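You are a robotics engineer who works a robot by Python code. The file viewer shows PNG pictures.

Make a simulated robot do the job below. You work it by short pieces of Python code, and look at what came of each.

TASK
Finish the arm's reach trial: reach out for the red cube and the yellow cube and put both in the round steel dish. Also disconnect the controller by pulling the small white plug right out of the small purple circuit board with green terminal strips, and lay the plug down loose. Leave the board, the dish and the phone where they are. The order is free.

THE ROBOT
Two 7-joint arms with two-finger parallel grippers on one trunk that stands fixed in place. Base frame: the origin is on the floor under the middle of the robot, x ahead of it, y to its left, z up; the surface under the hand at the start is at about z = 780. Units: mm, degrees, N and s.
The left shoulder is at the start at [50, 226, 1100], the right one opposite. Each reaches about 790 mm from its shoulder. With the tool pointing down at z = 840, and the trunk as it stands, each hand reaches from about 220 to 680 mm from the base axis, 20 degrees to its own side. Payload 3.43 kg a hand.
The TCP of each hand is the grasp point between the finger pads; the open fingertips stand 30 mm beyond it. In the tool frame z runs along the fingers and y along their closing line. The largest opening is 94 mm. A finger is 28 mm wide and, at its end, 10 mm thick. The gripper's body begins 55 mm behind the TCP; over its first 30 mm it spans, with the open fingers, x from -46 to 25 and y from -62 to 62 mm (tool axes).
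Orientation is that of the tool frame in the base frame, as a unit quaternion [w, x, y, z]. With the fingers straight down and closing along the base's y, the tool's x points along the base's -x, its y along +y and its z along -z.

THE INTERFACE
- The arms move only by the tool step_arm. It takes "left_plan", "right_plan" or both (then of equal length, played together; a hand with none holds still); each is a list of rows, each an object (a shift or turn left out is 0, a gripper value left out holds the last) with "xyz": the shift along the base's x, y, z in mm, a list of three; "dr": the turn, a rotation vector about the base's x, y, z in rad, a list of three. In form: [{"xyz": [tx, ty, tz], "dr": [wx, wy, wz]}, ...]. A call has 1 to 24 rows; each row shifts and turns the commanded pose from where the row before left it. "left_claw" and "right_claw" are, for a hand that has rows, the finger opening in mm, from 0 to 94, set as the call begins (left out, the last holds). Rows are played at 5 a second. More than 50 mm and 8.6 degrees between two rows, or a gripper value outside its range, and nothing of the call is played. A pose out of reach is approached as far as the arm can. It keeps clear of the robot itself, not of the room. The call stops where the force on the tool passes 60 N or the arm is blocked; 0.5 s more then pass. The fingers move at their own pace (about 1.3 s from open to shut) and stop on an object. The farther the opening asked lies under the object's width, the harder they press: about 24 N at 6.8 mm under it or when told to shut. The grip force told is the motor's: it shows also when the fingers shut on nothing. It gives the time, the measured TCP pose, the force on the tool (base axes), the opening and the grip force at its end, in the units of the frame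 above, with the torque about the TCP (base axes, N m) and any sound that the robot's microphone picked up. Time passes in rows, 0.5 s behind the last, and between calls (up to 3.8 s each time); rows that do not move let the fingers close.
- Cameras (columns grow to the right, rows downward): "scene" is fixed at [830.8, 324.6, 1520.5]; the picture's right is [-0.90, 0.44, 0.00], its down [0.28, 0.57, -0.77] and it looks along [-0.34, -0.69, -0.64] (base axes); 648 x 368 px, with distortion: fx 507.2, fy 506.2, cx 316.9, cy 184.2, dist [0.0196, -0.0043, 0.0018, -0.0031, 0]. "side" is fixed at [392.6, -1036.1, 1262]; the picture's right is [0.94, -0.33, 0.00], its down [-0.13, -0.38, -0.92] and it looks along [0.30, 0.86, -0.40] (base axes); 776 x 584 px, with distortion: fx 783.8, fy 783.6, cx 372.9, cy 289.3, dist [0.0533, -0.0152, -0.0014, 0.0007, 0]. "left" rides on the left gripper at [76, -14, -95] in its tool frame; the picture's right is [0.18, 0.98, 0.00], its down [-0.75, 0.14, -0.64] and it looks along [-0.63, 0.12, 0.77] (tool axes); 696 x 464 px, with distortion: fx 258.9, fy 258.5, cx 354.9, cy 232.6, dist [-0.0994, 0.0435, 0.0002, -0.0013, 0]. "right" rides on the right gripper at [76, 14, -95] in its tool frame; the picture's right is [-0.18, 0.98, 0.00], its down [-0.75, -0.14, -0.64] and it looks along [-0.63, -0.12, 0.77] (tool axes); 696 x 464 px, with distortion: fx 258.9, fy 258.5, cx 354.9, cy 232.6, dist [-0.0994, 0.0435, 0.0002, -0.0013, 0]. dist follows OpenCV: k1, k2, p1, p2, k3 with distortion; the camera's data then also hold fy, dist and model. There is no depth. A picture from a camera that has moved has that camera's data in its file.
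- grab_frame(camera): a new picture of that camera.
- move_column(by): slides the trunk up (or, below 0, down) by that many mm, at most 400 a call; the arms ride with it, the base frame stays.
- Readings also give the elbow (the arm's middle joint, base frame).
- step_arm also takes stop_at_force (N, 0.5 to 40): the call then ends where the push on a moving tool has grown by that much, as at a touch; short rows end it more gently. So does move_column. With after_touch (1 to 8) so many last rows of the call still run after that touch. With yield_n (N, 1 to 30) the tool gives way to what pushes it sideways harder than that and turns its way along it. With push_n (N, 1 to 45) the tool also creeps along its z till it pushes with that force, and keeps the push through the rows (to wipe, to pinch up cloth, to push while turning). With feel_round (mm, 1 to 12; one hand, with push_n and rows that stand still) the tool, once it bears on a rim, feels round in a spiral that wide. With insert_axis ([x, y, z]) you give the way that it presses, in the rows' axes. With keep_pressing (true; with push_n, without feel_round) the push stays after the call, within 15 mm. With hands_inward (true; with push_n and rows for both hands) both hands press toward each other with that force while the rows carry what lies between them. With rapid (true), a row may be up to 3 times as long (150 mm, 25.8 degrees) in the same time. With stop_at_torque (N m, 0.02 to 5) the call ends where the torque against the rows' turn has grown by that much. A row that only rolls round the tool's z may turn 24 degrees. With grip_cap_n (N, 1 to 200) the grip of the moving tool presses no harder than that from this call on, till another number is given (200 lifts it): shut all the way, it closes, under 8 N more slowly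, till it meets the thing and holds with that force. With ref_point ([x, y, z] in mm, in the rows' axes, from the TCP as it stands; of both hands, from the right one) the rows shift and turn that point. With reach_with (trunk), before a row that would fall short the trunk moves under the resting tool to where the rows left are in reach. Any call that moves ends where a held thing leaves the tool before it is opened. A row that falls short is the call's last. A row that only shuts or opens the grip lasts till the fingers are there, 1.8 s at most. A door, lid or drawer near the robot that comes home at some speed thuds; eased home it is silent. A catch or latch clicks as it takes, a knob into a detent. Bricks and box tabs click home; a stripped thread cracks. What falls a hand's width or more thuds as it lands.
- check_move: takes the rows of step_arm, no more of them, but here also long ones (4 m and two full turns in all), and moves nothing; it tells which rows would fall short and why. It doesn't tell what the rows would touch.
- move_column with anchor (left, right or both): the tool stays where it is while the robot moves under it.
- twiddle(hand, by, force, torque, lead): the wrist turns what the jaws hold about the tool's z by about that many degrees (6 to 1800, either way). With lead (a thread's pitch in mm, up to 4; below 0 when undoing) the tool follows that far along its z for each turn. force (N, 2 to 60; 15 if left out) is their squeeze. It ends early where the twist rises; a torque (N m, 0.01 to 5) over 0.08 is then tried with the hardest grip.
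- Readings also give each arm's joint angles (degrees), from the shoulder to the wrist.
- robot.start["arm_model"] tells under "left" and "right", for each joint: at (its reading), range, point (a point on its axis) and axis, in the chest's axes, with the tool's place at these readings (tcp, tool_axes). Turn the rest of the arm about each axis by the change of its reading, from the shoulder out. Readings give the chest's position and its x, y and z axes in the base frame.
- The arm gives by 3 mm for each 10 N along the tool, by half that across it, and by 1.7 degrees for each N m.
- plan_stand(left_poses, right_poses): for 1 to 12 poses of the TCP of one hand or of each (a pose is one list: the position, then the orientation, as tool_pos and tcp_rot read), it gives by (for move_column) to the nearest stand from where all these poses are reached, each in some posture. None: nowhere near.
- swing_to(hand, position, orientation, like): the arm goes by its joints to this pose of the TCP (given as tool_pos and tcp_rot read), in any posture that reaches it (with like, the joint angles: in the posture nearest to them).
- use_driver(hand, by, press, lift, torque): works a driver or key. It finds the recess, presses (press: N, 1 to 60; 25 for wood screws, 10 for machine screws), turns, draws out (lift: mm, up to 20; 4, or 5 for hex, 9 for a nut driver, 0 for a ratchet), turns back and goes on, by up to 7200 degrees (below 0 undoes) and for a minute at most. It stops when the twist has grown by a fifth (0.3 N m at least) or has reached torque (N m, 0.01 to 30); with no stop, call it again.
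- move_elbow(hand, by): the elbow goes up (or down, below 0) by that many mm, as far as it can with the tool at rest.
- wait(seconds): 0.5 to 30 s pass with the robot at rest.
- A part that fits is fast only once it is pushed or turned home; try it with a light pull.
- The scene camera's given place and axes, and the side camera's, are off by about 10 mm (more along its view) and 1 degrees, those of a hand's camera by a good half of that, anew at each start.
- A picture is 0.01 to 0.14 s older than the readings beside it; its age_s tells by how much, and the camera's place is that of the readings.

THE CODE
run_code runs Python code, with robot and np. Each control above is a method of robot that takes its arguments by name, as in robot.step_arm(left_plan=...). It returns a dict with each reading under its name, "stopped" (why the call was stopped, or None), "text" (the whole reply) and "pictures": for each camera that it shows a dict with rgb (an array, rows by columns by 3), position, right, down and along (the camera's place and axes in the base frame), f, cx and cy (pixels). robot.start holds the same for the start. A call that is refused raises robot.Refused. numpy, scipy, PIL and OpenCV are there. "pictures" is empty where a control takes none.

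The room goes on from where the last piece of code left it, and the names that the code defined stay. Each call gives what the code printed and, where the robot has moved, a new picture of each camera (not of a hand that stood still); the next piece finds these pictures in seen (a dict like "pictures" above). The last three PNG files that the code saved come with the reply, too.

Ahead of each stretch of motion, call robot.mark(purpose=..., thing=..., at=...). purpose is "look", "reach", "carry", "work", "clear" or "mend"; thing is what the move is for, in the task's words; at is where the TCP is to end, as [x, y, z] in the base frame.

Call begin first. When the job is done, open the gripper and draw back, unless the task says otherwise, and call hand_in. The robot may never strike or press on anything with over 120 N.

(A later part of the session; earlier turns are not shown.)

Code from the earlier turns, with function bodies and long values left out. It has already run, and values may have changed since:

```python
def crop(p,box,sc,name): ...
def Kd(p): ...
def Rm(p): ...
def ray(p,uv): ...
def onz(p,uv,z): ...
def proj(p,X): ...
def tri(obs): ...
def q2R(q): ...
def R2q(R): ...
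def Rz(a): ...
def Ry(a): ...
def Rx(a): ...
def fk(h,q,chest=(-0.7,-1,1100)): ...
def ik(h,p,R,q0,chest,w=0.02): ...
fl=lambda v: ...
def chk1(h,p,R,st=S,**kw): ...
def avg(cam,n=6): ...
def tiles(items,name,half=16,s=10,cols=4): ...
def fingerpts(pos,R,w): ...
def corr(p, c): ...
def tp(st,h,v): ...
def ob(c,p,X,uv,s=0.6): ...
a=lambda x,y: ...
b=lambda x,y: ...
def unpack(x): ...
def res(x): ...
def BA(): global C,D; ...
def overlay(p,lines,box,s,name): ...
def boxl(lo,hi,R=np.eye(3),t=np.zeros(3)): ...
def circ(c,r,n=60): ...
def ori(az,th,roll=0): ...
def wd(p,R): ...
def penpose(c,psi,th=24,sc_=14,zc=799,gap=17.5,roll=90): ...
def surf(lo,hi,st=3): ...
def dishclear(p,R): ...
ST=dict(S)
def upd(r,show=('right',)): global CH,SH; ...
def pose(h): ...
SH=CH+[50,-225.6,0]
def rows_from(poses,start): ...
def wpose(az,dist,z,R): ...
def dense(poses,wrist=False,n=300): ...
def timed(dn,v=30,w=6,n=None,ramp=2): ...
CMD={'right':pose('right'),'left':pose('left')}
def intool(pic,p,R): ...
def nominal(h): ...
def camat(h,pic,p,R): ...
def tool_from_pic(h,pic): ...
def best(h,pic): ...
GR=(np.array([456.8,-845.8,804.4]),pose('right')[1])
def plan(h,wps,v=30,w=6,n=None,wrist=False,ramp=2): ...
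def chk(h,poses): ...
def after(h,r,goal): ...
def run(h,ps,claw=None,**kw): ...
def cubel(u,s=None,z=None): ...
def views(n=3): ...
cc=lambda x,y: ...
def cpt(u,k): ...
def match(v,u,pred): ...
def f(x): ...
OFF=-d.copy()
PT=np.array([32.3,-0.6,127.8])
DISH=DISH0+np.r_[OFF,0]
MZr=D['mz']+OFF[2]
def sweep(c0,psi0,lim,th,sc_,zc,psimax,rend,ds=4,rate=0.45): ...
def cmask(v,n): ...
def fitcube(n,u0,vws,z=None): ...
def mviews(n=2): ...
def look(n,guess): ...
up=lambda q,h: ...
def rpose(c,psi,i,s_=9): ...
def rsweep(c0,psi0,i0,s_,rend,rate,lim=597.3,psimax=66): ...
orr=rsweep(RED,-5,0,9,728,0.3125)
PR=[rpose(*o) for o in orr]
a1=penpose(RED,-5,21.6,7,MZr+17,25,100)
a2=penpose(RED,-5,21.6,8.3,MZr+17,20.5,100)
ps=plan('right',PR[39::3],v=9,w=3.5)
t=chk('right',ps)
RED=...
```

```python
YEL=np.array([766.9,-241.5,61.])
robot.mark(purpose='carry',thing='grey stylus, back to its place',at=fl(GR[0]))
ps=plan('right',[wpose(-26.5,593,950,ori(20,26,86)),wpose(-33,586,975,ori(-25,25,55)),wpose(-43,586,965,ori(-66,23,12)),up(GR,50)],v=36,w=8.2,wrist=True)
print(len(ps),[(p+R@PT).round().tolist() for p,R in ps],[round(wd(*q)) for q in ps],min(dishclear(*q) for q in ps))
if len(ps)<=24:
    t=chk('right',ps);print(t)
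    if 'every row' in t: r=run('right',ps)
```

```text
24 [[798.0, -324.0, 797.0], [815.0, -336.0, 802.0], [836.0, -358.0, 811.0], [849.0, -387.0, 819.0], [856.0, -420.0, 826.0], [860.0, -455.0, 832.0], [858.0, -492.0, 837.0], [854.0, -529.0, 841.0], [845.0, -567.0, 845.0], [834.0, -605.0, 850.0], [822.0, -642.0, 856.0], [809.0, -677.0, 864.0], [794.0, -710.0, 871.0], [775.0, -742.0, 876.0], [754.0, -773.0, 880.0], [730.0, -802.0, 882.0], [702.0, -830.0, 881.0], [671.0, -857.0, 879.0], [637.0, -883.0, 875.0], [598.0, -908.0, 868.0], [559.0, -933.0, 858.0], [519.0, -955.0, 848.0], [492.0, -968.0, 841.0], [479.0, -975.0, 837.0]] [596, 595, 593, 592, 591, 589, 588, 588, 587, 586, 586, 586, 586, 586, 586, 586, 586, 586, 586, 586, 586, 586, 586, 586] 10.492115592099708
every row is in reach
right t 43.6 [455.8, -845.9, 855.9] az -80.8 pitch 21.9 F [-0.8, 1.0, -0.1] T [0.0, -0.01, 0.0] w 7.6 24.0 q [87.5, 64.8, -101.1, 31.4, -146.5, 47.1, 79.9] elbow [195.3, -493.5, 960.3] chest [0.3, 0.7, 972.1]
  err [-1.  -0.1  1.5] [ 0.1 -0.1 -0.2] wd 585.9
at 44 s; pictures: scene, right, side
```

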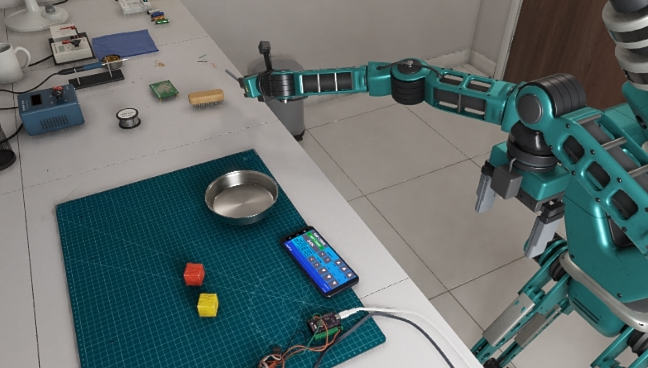

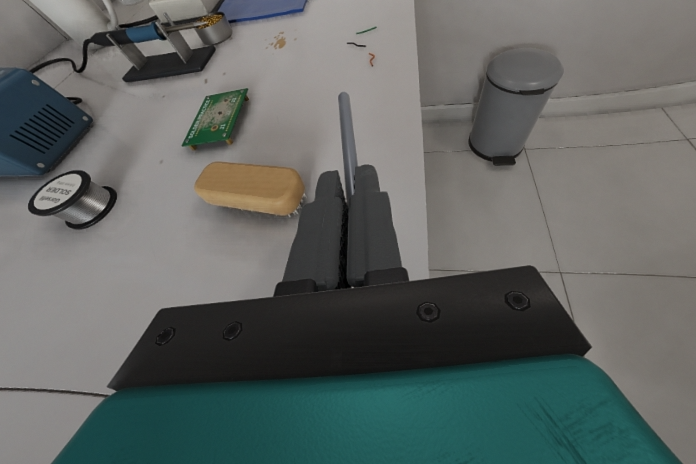

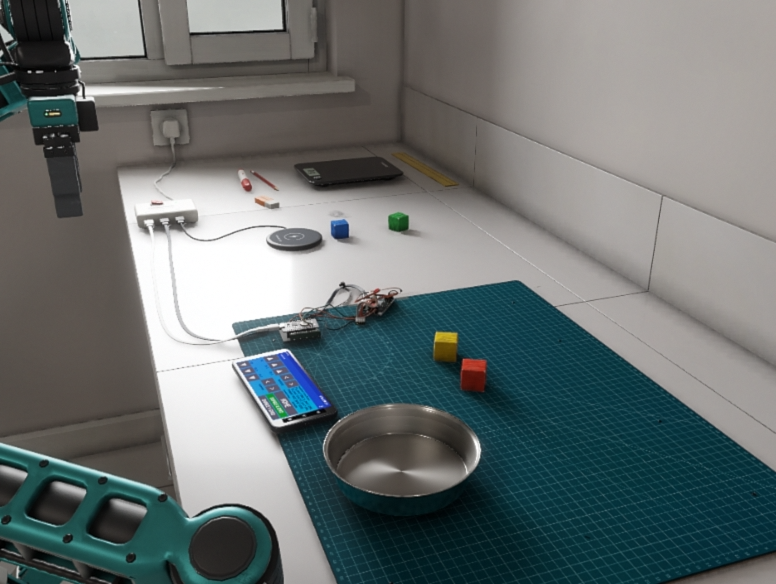

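```python
rows=[{'xyz':[0,0,-z]} for z in (8,12,12,9,4,2)]+[{'xyz':[0,0,-0.7]}]*9
r=upd(robot.step_arm(right_plan=rows,stop_at_force=2.5));CMD['right']=pose('right')
print(tp(ST,'right',(-14,0,30)))
```

```text
STOPPED stopped in row 14 (right hand): the force on the tool changed by as much as was asked; the commanded pose now lies on the row's line, as far along as the tool got
right t 47.7 [457.6, -845.9, 805.1] az -80.7 pitch 21.9 F [0.8, 0.1, 0.3] T [0.0, 0.0, 0.0] w 7.6 23.8 q [79.0, 60.5, -100.9, 24.1, -145.2, 41.7, 85.2] elbow [214.0, -477.6, 934.7] chest [0.3, 0.7, 972.0]
[ 461.2 -868.2  780.9]
at 48 s; pictures: scene, right, side
```

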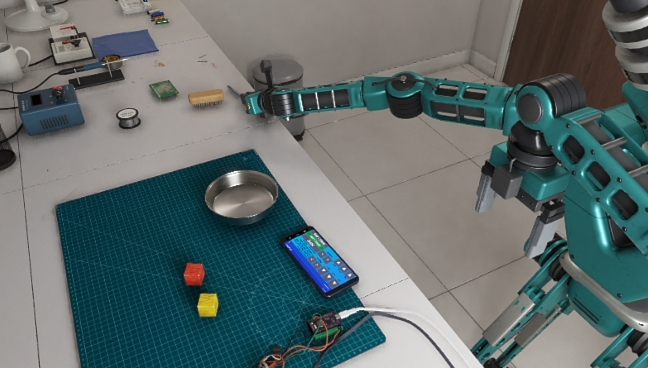

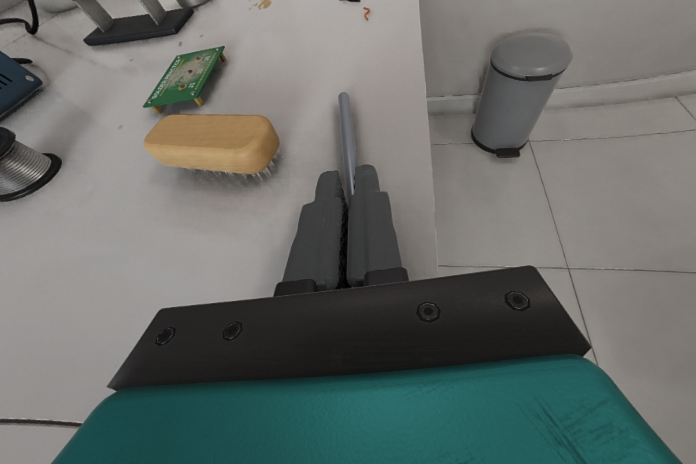

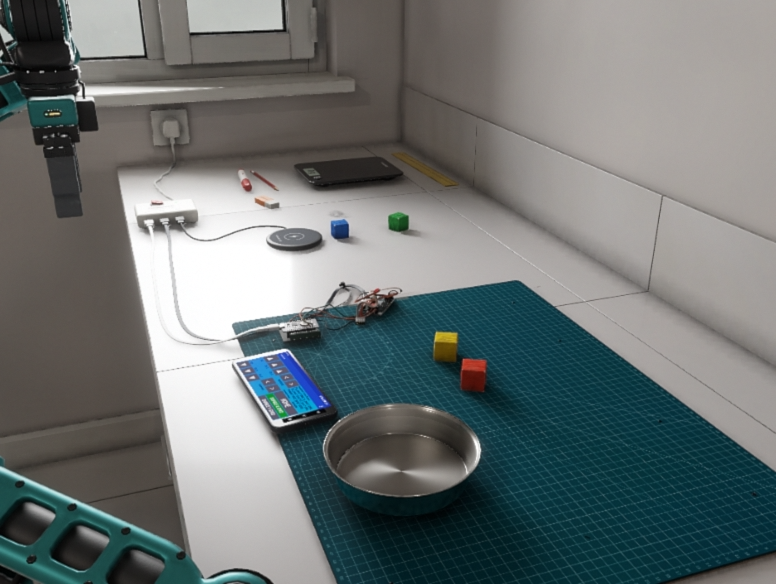

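```python
robot.mark(purpose='clear',thing='grey stylus',at=[470,-825,865])
r=upd(robot.step_arm(right_plan=[{'xyz':[0,0,0]}]*2,right_claw=22))
CMD['right']=(np.array([457.0,-845.9,804.6]),pose('right')[1])
vs,vd,vr=mviews(3)
RED=fitcube('red',[765,-314,-29],[vs,vd]);YEL=fitcube('yel',[764,-238,-29],[vs,vd]);print(RED,YEL)
L=cubel(RED)+cubel(YEL);overlay(vs,L,(170,250,235,325),10,'a.png');overlay(vd,L,(415,315,505,405),8,'b.png')
```

```text
right t 48.5 [457.7, -845.9, 805.1] az -80.7 pitch 21.9 F [-0.5, 0.1, 0.8] T [-0.01, -0.02, 0.02] w 21.6 0.1 q [79.0, 60.6, -100.9, 24.2, -145.3, 41.7, 85.3] elbow [212.5, -480.2, 934.1] chest [0.3, 0.7, 972.1]
[ 765.7 -315.1  -34.2] [ 763.7 -239.4  -31.7]
at 49 s; pictures: scene, right, side, a.png, b.png
```

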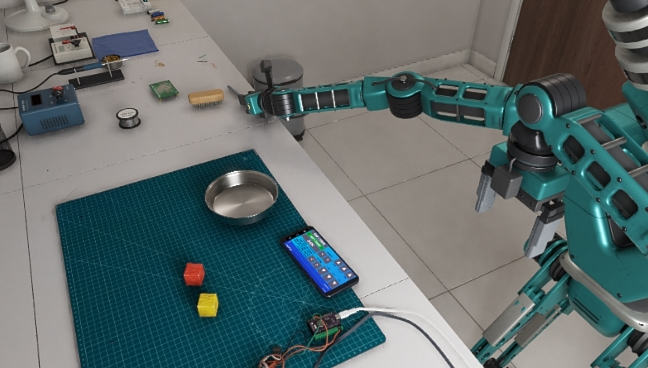

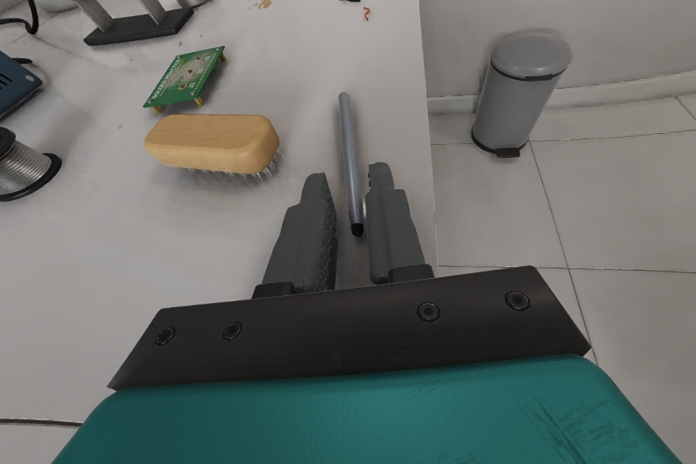

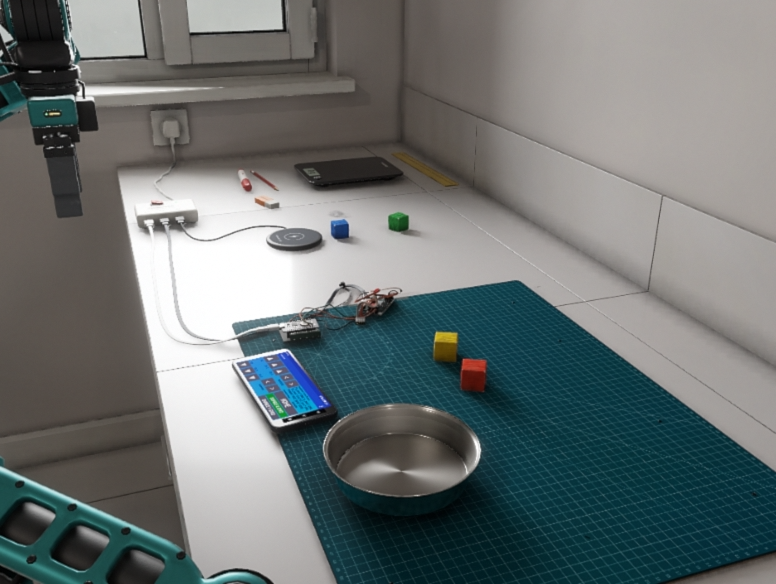

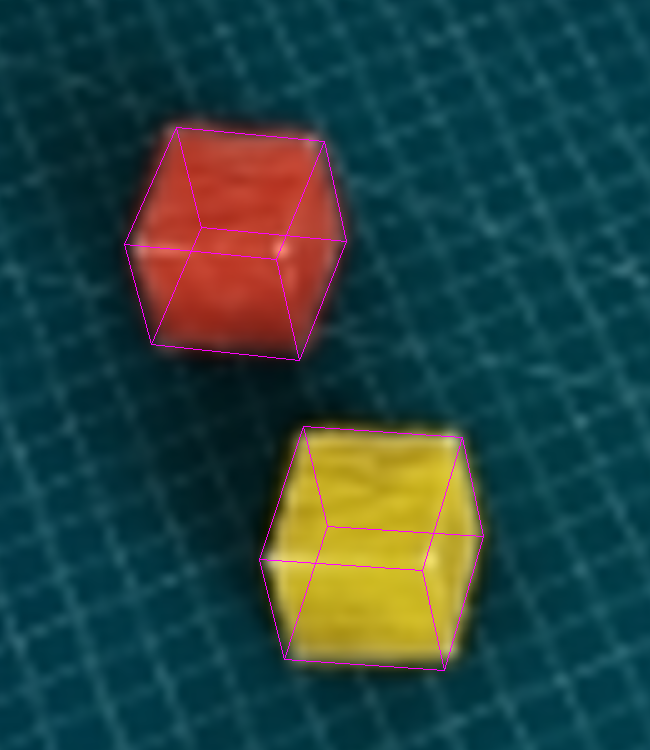

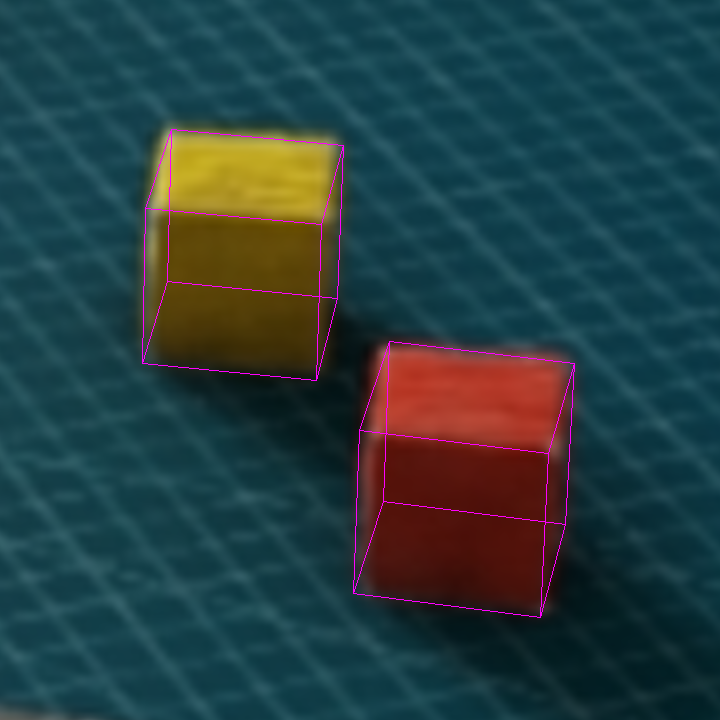

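```python
RED=np.array([765.7+OFF[0],-315.1+OFF[1],-29]);YEL=np.array([763.7+OFF[0],-239.4+OFF[1],-27.5])
GC=np.array([-4.,0,21])  # cube centre in the tool frame
def gpose(u,th=44):
    R=ori(u[2],th);return np.array([u[0],u[1],MZr+15.5])-R@GC,R
gr=gpose(RED);print(gr[0],wd(*gr),(gr[0]+gr[1]@[-14,0,30])[2])
robot.mark(purpose='reach',thing='red cube',at=fl(gr[0]))
p,R=CMD['right']
ps=plan('right',[(p+[1,4,25],R),(p+[25,35,70],ori(-75,25)),(np.array([620,-610,905.]),ori(-52,36)),(gr[0]+[-20,-55,72],ori(-32,43)),(gr[0]+[-2,0,38],gr[1])],v=40,w=6)
print(len(ps),[p.round().tolist() for p,R in ps],[round(wd(*q)) for q in ps],min(dishclear(*q) for q in ps))
t=chk('right',ps);print(t)
if 'every row' in t:
    r=run('right',ps,claw=50)
    vr=camat('right',avg('right',2),CMD['right'][0]-OFF,CMD['right'][1])
    u=fitcube('red',RED-[OFF[0],OFF[1],0],[vr]);print(u+[OFF[0],OFF[1],0],RED)
    u2=fitcube('yel',YEL-[OFF[0],OFF[1],0],[vr]);print(u2+[OFF[0],OFF[1],0],YEL)
    overlay(vr,cubel(u)+cubel(u2),(220,120,460,300),5,'a.png')
```

```text
[ 758.4 -311.4  818.3] 589.5626990563796 787.4016079668165
19 [[457.0, -844.0, 818.0], [461.0, -837.0, 843.0], [478.0, -816.0, 871.0], [500.0, -786.0, 883.0], [523.0, -755.0, 891.0], [546.0, -723.0, 897.0], [569.0, -691.0, 901.0], [591.0, -658.0, 904.0], [611.0, -624.0, 905.0], [631.0, -590.0, 905.0], [650.0, -556.0, 904.0], [669.0, -520.0, 903.0], [687.0, -485.0, 901.0], [703.0, -449.0, 899.0], [720.0, -413.0, 896.0], [734.0, -377.0, 892.0], [747.0, -342.0, 880.0], [753.0, -322.0, 864.0], [756.0, -311.0, 856.0]] [590, 583, 573, 563, 555, 550, 547, 546, 545, 545, 547, 549, 554, 559, 566, 574, 581, 585, 587] 75.02374631470832
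every row is in reach
right t 52.8 [755.1, -310.7, 855.7] az -29.0 pitch 43.8 F [0.9, 0.3, -0.1] T [0.02, 0.02, 0.01] w 49.6 0.0 q [91.7, 17.5, -90.5, 31.8, -124.3, 59.5, 52.9] elbow [345.6, -299.1, 978.3] chest [-1.0, 0.4, 970.4]
  err [-1.3  0.7 -0.6] [-0.1 -0.2 -0.1] wd 585.6
[ 768.9 -317.4  -29.4] [ 769.2 -317.4  -29. ]
[ 735.4 -207.6  -38.7] [ 767.2 -241.7  -27.5]
at 53 s; pictures: scene, right, side, a.png
```

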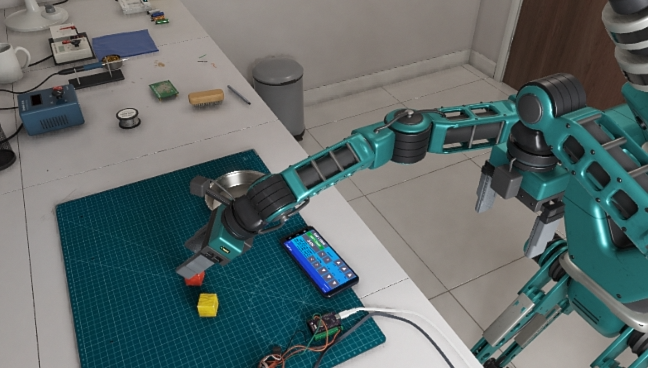

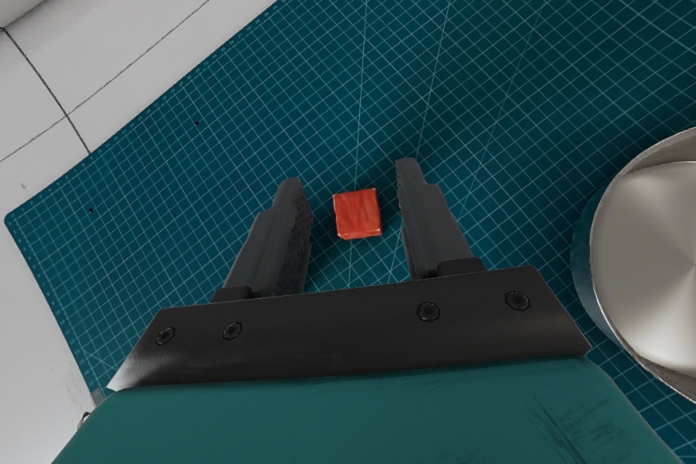

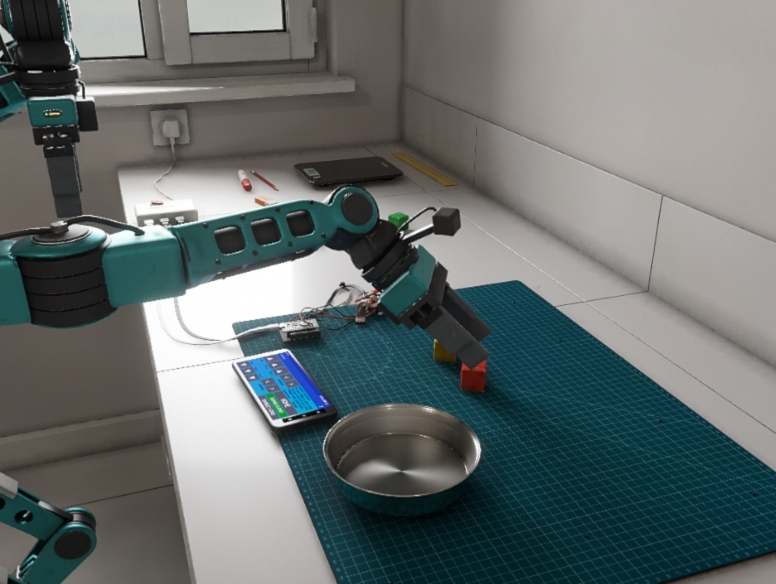

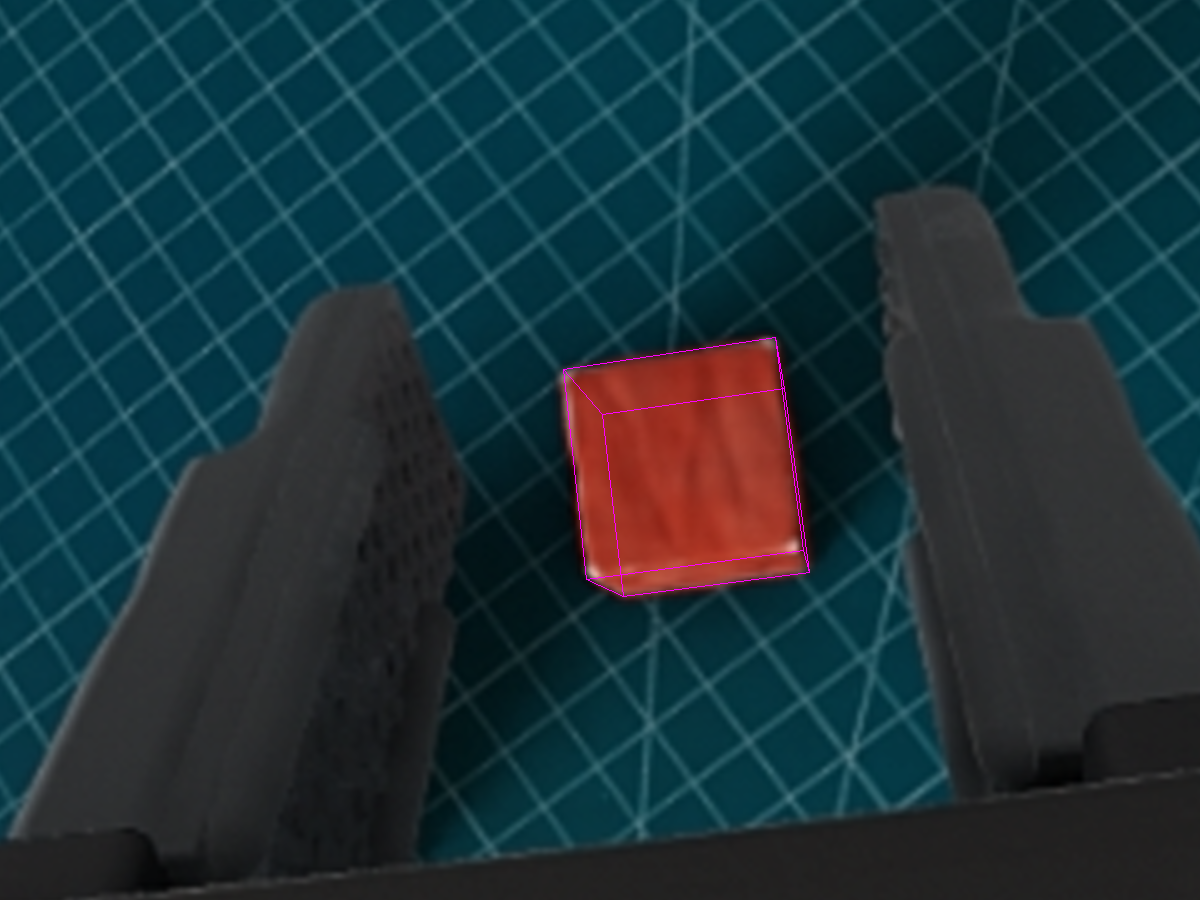

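```python
print(proj(vr,[[620,-457.5,785],[620,-457.5,795]]));crop(vr,(656,234,696,294),10,'a.png')
gr=up(gpose(RED),1.5)
r=run('right',plan('right',[gr],v=10),claw=44)
r=upd(robot.step_arm(right_plan=[{'xyz':[0,0,0]}],right_claw=20))
```

```text
[[668.  263.1]
 [690.1 263.8]]
right t 54.2 [755.5, -312.3, 818.2] az -29.2 pitch 43.8 F [-0.3, 0.5, -0.1] T [-0.01, 0.01, -0.01] w 43.6 0.1 q [88.3, 16.4, -91.1, 29.3, -125.2, 55.7, 54.1] elbow [348.6, -290.0, 960.1] chest [-1.0, 0.4, 970.4]
  err [-2.9 -0.9 -1.6] [-0.1 -0.2 -0.2] wd 586.5
right t 55.4 [755.4, -312.4, 818.2] az -29.2 pitch 43.7 F [-0.2, 0.0, 0.3] T [0.01, 0.0, 0.04] w 27.2 23.7 q [88.3, 16.4, -91.1, 29.4, -125.2, 55.7, 54.1] elbow [348.6, -290.0, 960.1] chest [-1.0, 0.4, 970.4]
at 55 s; pictures: scene, right, side, a.png
```

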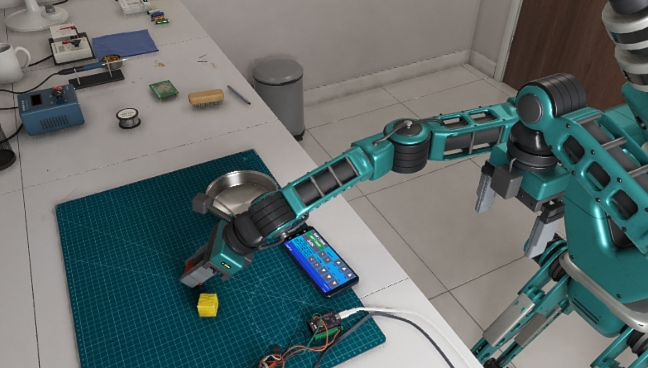

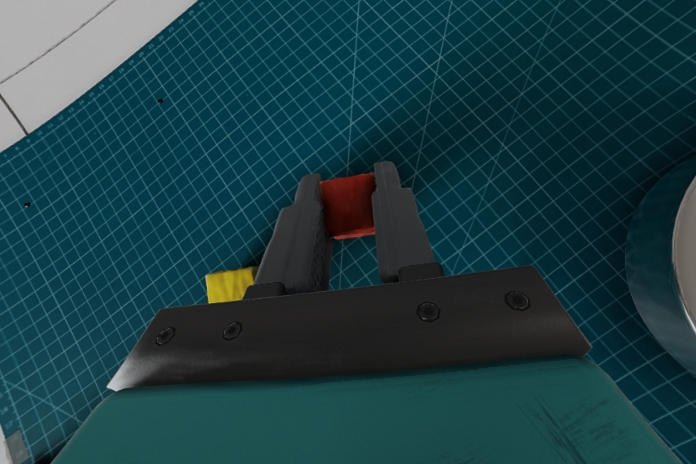

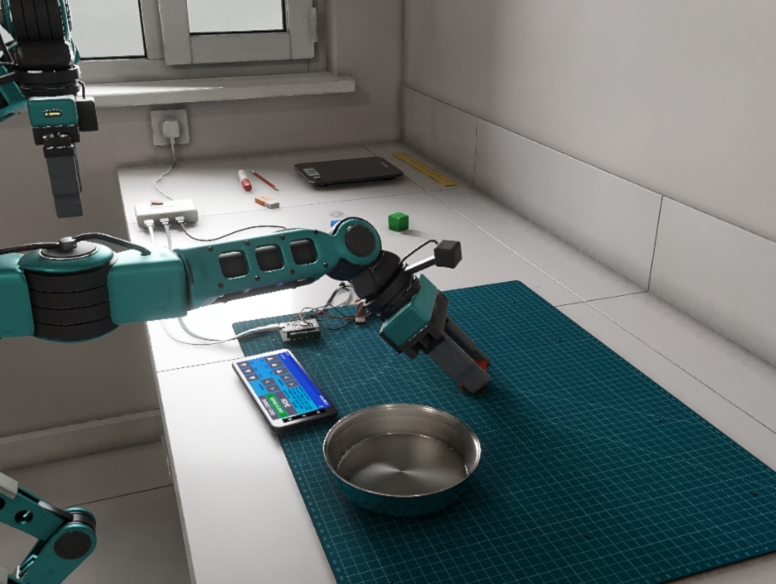

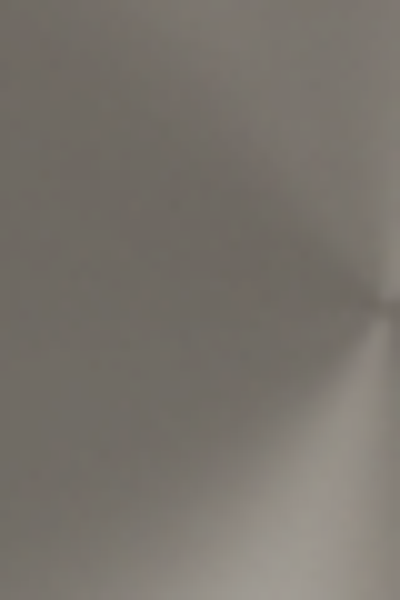

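```python
p,R=CMD['right'];fw=np.array([np.cos(np.radians(-29)),np.sin(np.radians(-29)),0]);rg=np.array([fw[1],-fw[0],0])
tgt=np.r_[DISH[:2],0]+23*rg-5*fw;pl_=p+np.r_[tgt[:2]-RED[:2],14]
robot.mark(purpose='carry',thing='red cube, into the round steel dish',at=fl(pl_))
ps=plan('right',[(p+[-3,-6,30],R),(p+(pl_-p)*[.3,.3,0]+[0,0,68],R),(p+(pl_-p)*[.85,.85,0]+[0,0,66],R),(pl_+[0,0,30],R),(pl_+[0,0,8],R)],v=25)
print(len(ps),[p.round().tolist() for p,R in ps],min(dishclear(*q) for q in ps),dishclear(pl_,R))
t=chk('right',ps);print(t)
if 'every row' in t:
    r=run('right',ps)
    if not r['stopped']:
        r=upd(robot.step_arm(right_plan=[{'xyz':[0,0,-2]}]*2+[{'xyz':[0,0,-1]}]*9,stop_at_force=3));CMD['right']=pose('right')
```

```text
14 [[757.0, -313.0, 828.0], [756.0, -316.0, 844.0], [747.0, -326.0, 864.0], [732.0, -339.0, 878.0], [715.0, -354.0, 887.0], [697.0, -371.0, 887.0], [680.0, -389.0, 887.0], [662.0, -406.0, 887.0], [645.0, -423.0, 886.0], [628.0, -441.0, 886.0], [611.0, -458.0, 881.0], [598.0, -471.0, 866.0], [597.0, -471.0, 850.0], [597.0, -471.0, 841.0]] 28.834103467842333 22.90829567023793
every row is in reach
right t 58.7 [598.1, -470.7, 840.4] az -28.9 pitch 44.0 F [0.5, -1.0, -0.7] T [0.01, 0.0, -0.02] w 27.2 24.1 q [92.6, 64.7, -93.2, 86.0, -127.6, 62.0, 60.6] elbow [198.9, -493.4, 976.1] chest [0.1, 0.1, 971.4]
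  err [ 0.8  0.5 -1. ] [0.1 0.  0. ] wd 464.2
STOPPED stopped in row 10 (right hand): the force on the tool changed by as much as was asked; the commanded pose now lies on the row's line, as far along as the tool got
right t 61.2 [599.9, -471.1, 832.4] az -28.9 pitch 44.0 F [0.4, -0.5, 2.6] T [-0.03, -0.04, 0.01] w 27.2 24.0 q [91.5, 64.8, -93.3, 86.0, -128.4, 61.0, 61.5] elbow [198.3, -492.4, 973.5] chest [-0.1, 0.2, 971.4]
at 61 s; pictures: scene, right, side
```

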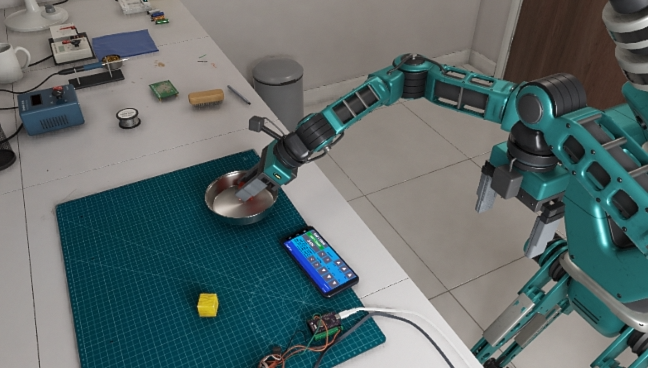

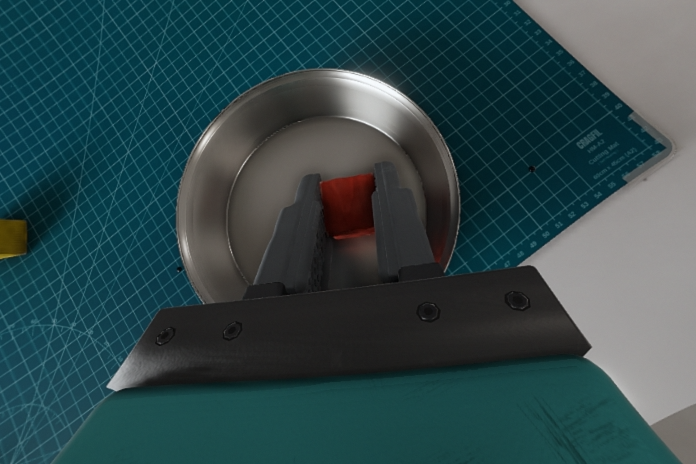

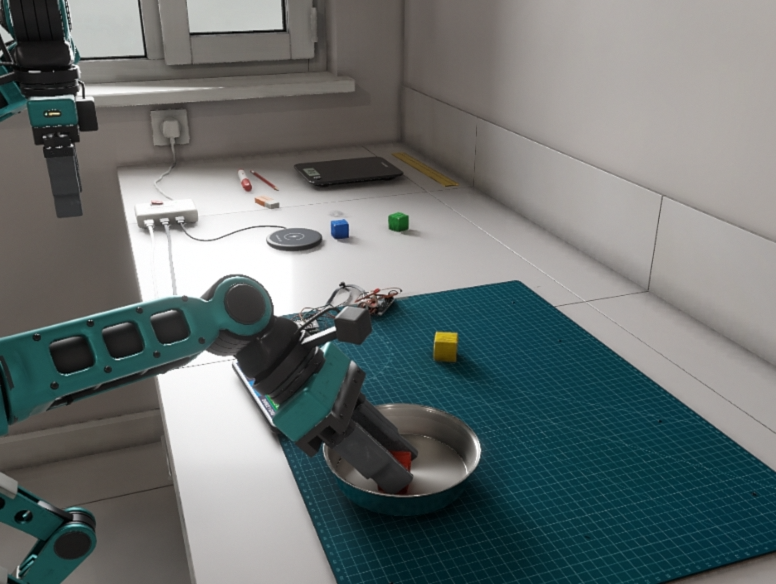

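```python
p,R=CMD['right'];CMD['right']=(np.array([598.6,-471,832.4]),R);p=CMD['right'][0]
robot.mark(purpose='clear',thing='red cube',at=fl(p+[0,0,40]))
r=upd(robot.step_arm(right_plan=[{'xyz':[0,0,0]}],right_claw=44))
gy=up(gpose(YEL),1.5);print(gy[0],wd(*gy))
robot.mark(purpose='reach',thing='yellow cube',at=fl(gy[0]))
e=gy[0]
ps=plan('right',[(p+[0,0,28],R),(p+(e-p)*[.15,.15,0]+[0,0,54],R),(p+(e-p)*[.7,.7,0]+[0,0,52],gy[1]),up(gy,36)],v=28)
print(len(ps),[p.round().tolist() for p,R in ps],min(dishclear(*q) for q in ps))
t=chk('right',ps);print(t)
if 'every row' in t:
    r=run('right',ps)
    vr=camat('right',avg('right',2),CMD['right'][0]-OFF,CMD['right'][1])
    u2=fitcube('yel',YEL-[OFF[0],OFF[1],0],[vr]);print(u2+[OFF[0],OFF[1],0],YEL)
```

```text
right t 62.5 [599.9, -471.1, 832.7] az -28.9 pitch 44.0 F [-0.1, -0.9, -0.2] T [-0.01, 0.02, 0.0] w 43.9 0.1 q [91.5, 64.8, -93.3, 86.1, -128.4, 61.1, 61.4] elbow [198.3, -492.4, 973.5] chest [0.1, 0.1, 971.4]
[ 756.2 -236.   819.8] 587.7785149008348
14 [[599.0, -471.0, 841.0], [599.0, -471.0, 860.0], [608.0, -456.0, 879.0], [623.0, -435.0, 886.0], [638.0, -412.0, 886.0], [653.0, -390.0, 886.0], [668.0, -367.0, 886.0], [683.0, -345.0, 885.0], [699.0, -322.0, 885.0], [714.0, -299.0, 884.0], [728.0, -277.0, 878.0], [742.0, -257.0, 867.0], [752.0, -243.0, 860.0], [756.0, -236.0, 856.0]] 28.400106773648965
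every row is in reach
right t 65.7 [755.4, -235.2, 857.5] az -27.4 pitch 43.8 F [0.0, -0.1, 0.0] T [0.0, 0.02, 0.01] w 43.9 0.1 q [91.8, 10.0, -90.7, 30.9, -126.2, 62.4, 57.3] elbow [352.8, -259.8, 980.8] chest [0.1, 0.0, 971.6]
  err [-0.8  0.8  1.7] [-0.1 -0.1  0.2] wd 586.4
[ 766.4 -241.8  -28.2] [ 767.2 -241.7  -27.5]
at 66 s; pictures: scene, right, side
```

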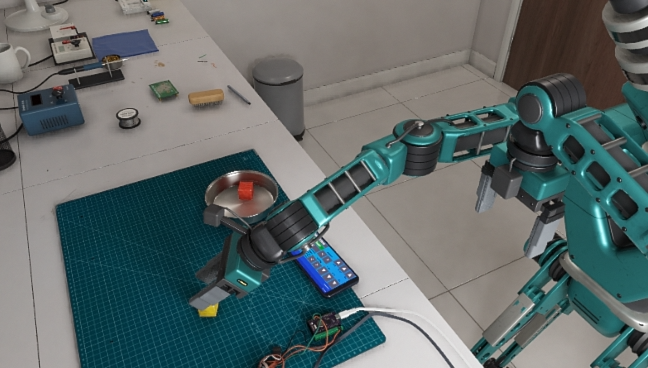

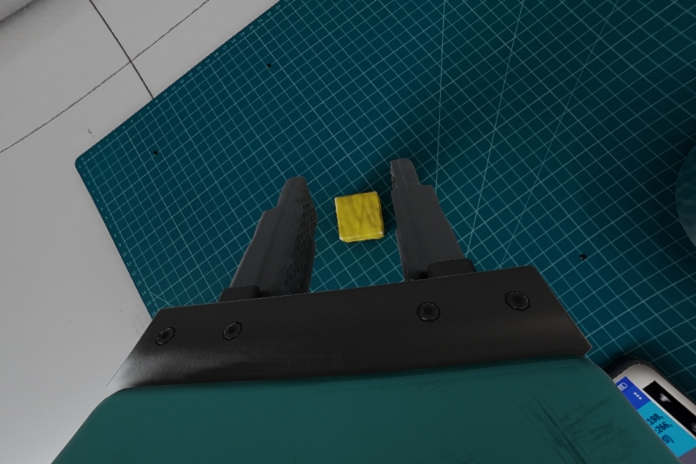

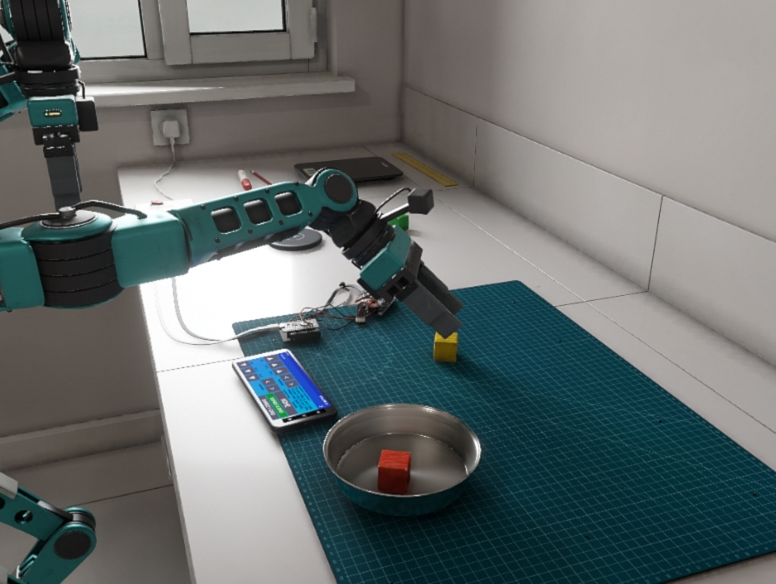

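```python
YEL=u2+[OFF[0],OFF[1],0];gy=up(gpose(YEL),1.5)
r=run('right',plan('right',[gy],v=10))
r=upd(robot.step_arm(right_plan=[{'xyz':[0,0,0]}],right_claw=20))
if 25<ST['right_grip_width']<30 and ST['right_finger_force']>15:
    p,R=CMD['right'];R2=ori(-29,44)
    tgt=np.r_[DISH[:2],0]-25*rg-7*fw;pl_=p+np.r_[tgt[:2]-YEL[:2],13]
    robot.mark(purpose='carry',thing='yellow cube, into the round steel dish',at=fl(pl_))
    ps=plan('right',[(p+[-6,-10,28],R),(p+(pl_-p)*[.35,.35,0]+[0,0,66],R),(p+(pl_-p)*[.88,.88,0]+[0,0,66],R2),(pl_+[0,0,34],R2)],v=25)
    t=chk('right',ps);print(t)
    if 'every row' in t: r=run('right',ps)
```

```text
right t 67.5 [755.6, -235.9, 818.5] az -28.5 pitch 43.8 F [-0.4, -0.9, -0.1] T [0.0, 0.04, -0.06] w 43.9 0.0 q [88.5, 9.4, -91.9, 30.1, -127.9, 60.0, 60.6] elbow [354.9, -254.5, 961.0] chest [0.1, 0.1, 971.6]
  err [ 0.   0.  -1.3] [-0.2 -0.1 -0.2] wd 588.2
right t 68.3 [754.2, -235.7, 820.0] az -28.5 pitch 43.8 F [0.1, -0.6, -0.7] T [0.01, 0.01, 0.01] w 27.5 17.4 q [88.5, 9.4, -91.9, 30.1, -127.9, 60.0, 60.6] elbow [354.9, -254.5, 961.0] chest [0.1, 0.1, 971.6]
every row is in reach
right t 71.4 [620.8, -428.3, 867.1] az -28.8 pitch 44.2 F [-0.8, -0.5, 0.0] T [0.01, 0.01, 0.03] w 27.5 23.5 q [95.5, 57.8, -92.6, 83.6, -126.6, 67.3, 62.0] elbow [227.0, -474.3, 985.9] chest [-0.8, -0.4, 968.9]
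  err [ 1.3 -0.1  0.6] [0.1 0.2 0.2] wd 472.3
at 71 s; pictures: scene, right, side
```

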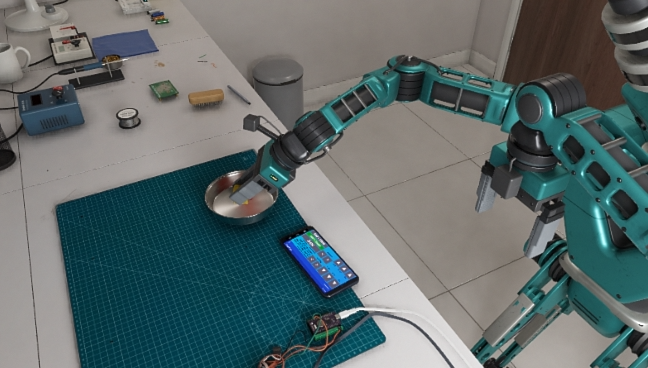

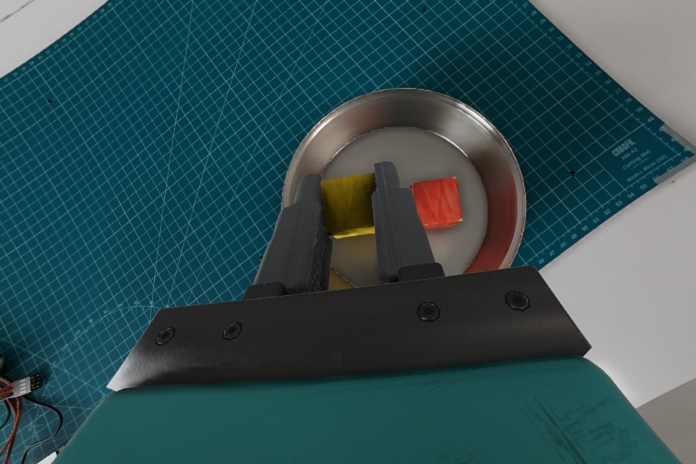

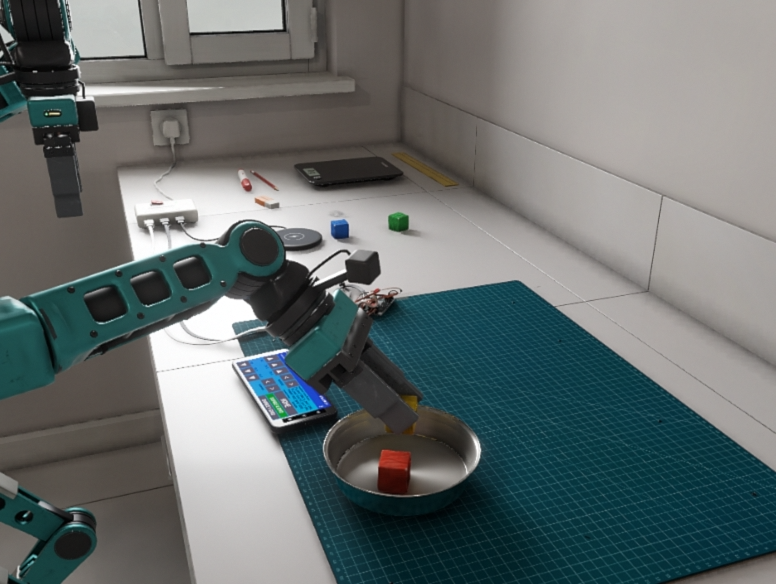

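```python
Vd1=camat('right',avg('right',3),*CMD['right'])
p,R=CMD['right'];rc=onz(Vd1,(436,203),MZr+13+27.5);print(rc,(rc-p)@rg,(rc-p)@fw)
if (rc-p)@rg>43:
    r=upd(robot.step_arm(right_plan=[{'xyz':[0,0,-z]} for z in (8,10,8,3,2)]+[{'xyz':[0,0,-1]}]*8,stop_at_force=3));CMD['right']=pose('right')
    if r['stopped'] and abs(ST['right_tool_pos'][2]-832.5)<3.5:
        robot.mark(purpose='clear',thing='yellow cube',at=fl(CMD['right'][0]+[0,0,50]))
        r=upd(robot.step_arm(right_plan=[{'xyz':[0,0,0]}],right_claw=36))
```

```text
[ 606.7 -476.2  825.8] 48.32193042237207 11.83757802594954
STOPPED stopped in row 10 (right hand): the force on the tool changed by as much as was asked; the commanded pose now lies on the row's line, as far along as the tool got
right t 74.3 [620.1, -428.3, 833.4] az -29.0 pitch 44.0 F [-1.1, -1.0, 3.5] T [-0.05, -0.05, -0.03] w 27.5 23.3 q [91.7, 58.0, -93.3, 84.0, -129.7, 64.2, 65.1] elbow [231.0, -472.4, 973.1] chest [-1.1, -0.3, 969.0]
right t 75.5 [620.5, -428.3, 832.0] az -29.0 pitch 44.0 F [0.1, -0.3, -0.2] T [0.02, 0.0, 0.0] w 36.2 0.2 q [91.5, 58.2, -93.3, 84.2, -129.9, 64.1, 65.3] elbow [229.3, -474.0, 973.9] chest [-0.8, -0.4, 968.9]
at 76 s; pictures: scene, right, side
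```

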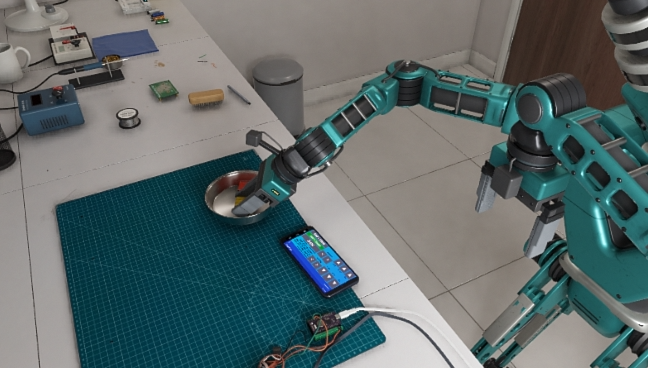

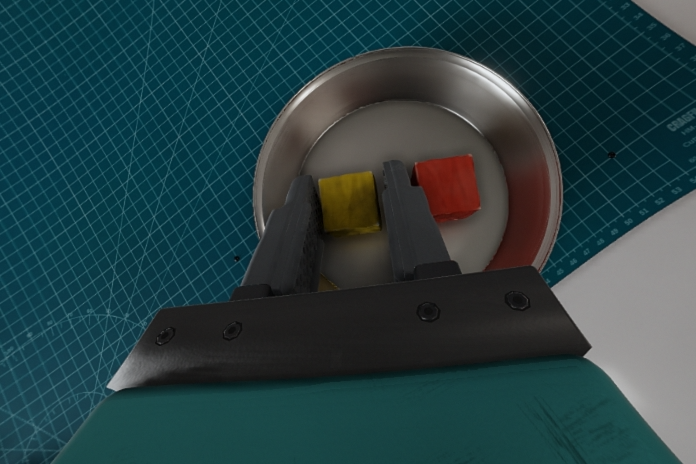

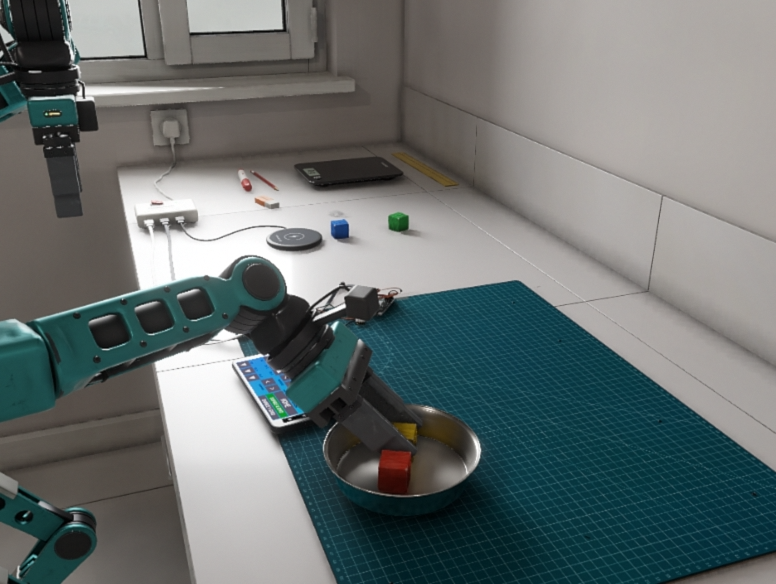

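```python
CMD['right']=(np.array([620.0,-428.3,832.5]),pose('right')[1]);CMD['left']=pose('left')
def run2(pr_,pl_,rc=None,lc=None,check=True,**kw):
    a={'right_plan':rows_from(pr_,CMD['right']),'left_plan':rows_from(pl_,CMD['left'])}
    if check:
        t=robot.check_move(**a)['text'];print(t)
        if 'every row' not in t: return None
    if rc is not None: a['right_claw']=rc
    if lc is not None: a['left_claw']=lc
    r=upd(robot.step_arm(**a,**kw),('right','left'));after('right',r,pr_[-1]);after('left',r,pl_[-1]);return r
RH=ori(95,45);RL=ori(0,62,180)
hold=np.array([600,-124,805.])-RH@[-14,0,30];grip=np.array([560,-117,796.])-RL@[14,0,30]
print(hold,grip,wd(hold,RH))
preR=(hold+[4,-50,42],RH);preL=(grip+[-28,0,52],RL)
p,R=CMD['right']
tr=[up(CMD['right'],50),(np.array([640,-300,900.]),ori(35,45)),preR,(hold,RH),(hold,RH),(hold,RH)]
tl=[CMD['left'],CMD['left'],preL,preL,(grip,RL),(grip+[-30,0,0],RL)]
t=robot.check_move(right_plan=rows_from(tr,CMD['right']),left_plan=rows_from(tl,CMD['left']))['text'];print(t)
```

```text
[ 601.  -135.3  836.1] [ 558.3 -117.   829.1] 564.3321635980673
every row is in reach
at 76 s; pictures: scene, side
```

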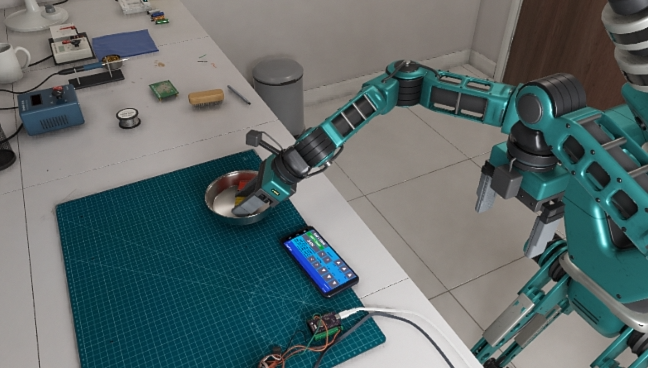

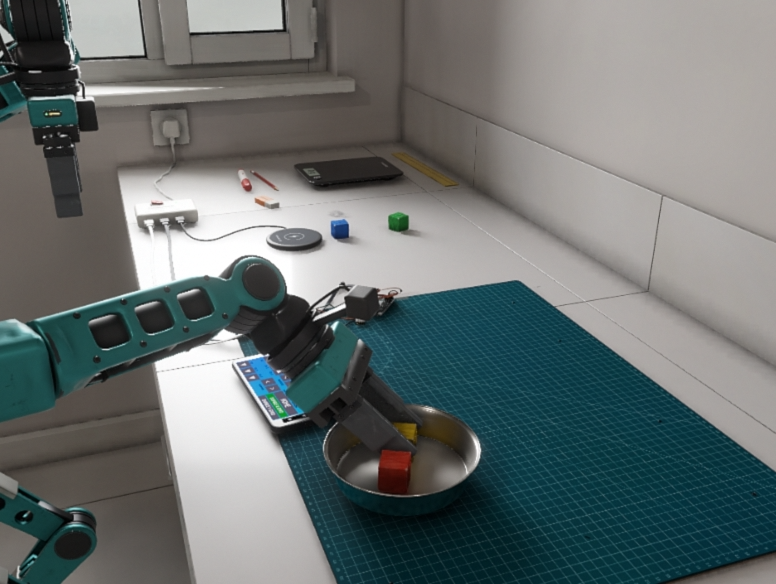

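```python
robot.mark(purpose='reach',thing='purple circuit board (right hand, to hold it) and small white plug (left hand)',at=fl(hold))
p,R=CMD['right']
pr_=plan('right',[(p+[0,0,34],R),(p+[4,18,60],ori(-20,44)),(np.array([640,-300,900.]),ori(38,45)),preR],v=22,w=7.5)
pl_=plan('left',[preL],n=len(pr_),ramp=4)
print(len(pr_),[p.round().tolist() for p,R in pr_],min(dishclear(*q) for q in pr_))
r=run2(pr_,pl_,lc=34)
if r:
    B1=camat('right',avg('right',6),*CMD['right']);L1=camat('left',avg('left',6),*CMD['left'])
    c=proj(B1,[595,-117,803])[0];overlay(B1,[],(c[0]-110,c[1]-70,c[0]+90,c[1]+70),6,'a.png');print(c)
    c=proj(L1,[575,-117,803])[0];overlay(L1,[],(c[0]-90,c[1]-100,c[0]+90,c[1]+70),6,'b.png');print(c)
```

```text
21 [[620.0, -428.0, 840.0], [620.0, -428.0, 854.0], [620.0, -426.0, 875.0], [623.0, -414.0, 891.0], [626.0, -399.0, 894.0], [629.0, -385.0, 896.0], [632.0, -372.0, 897.0], [634.0, -359.0, 898.0], [636.0, -345.0, 899.0], [638.0, -332.0, 900.0], [639.0, -318.0, 900.0], [640.0, -303.0, 900.0], [639.0, -287.0, 900.0], [637.0, -271.0, 898.0], [634.0, -256.0, 896.0], [629.0, -242.0, 893.0], [624.0, -227.0, 890.0], [618.0, -213.0, 886.0], [612.0, -199.0, 882.0], [607.0, -190.0, 880.0], [605.0, -185.0, 878.0]] 28.169766864667384
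every row is in reach
right t 80.8 [605.0, -185.2, 878.7] az 94.8 pitch 44.9 F [-0.7, -0.4, 0.5] T [-0.01, -0.04, 0.0] w 36.2 0.0 q [88.0, 28.1, -71.4, 40.0, -59.9, 93.1, -79.3] elbow [326.1, -351.5, 967.7] chest [-0.8, -0.4, 968.9]
left t 80.8 [529.7, -115.7, 884.1] az 0.2 pitch 62.0 F [0.5, 0.6, -0.5] T [0.0, 0.02, 0.01] w 33.6 0.0 q [107.8, -9.0, -98.7, 65.3, -96.4, 79.5, -104.4] elbow [335.5, 160.0, 1056.9] chest [-0.8, -0.4, 968.9]
  err [0.  0.1 0.6] [ 0.1 -0.1 -0. ] wd 575.4
  err [-0.6  1.3  3. ] [ 0.1 -0.  -0.1] wd 413.4
[348.  149.9]
[352.8 143.8]
at 81 s; pictures: scene, right, left, side, a.png, b.png
```

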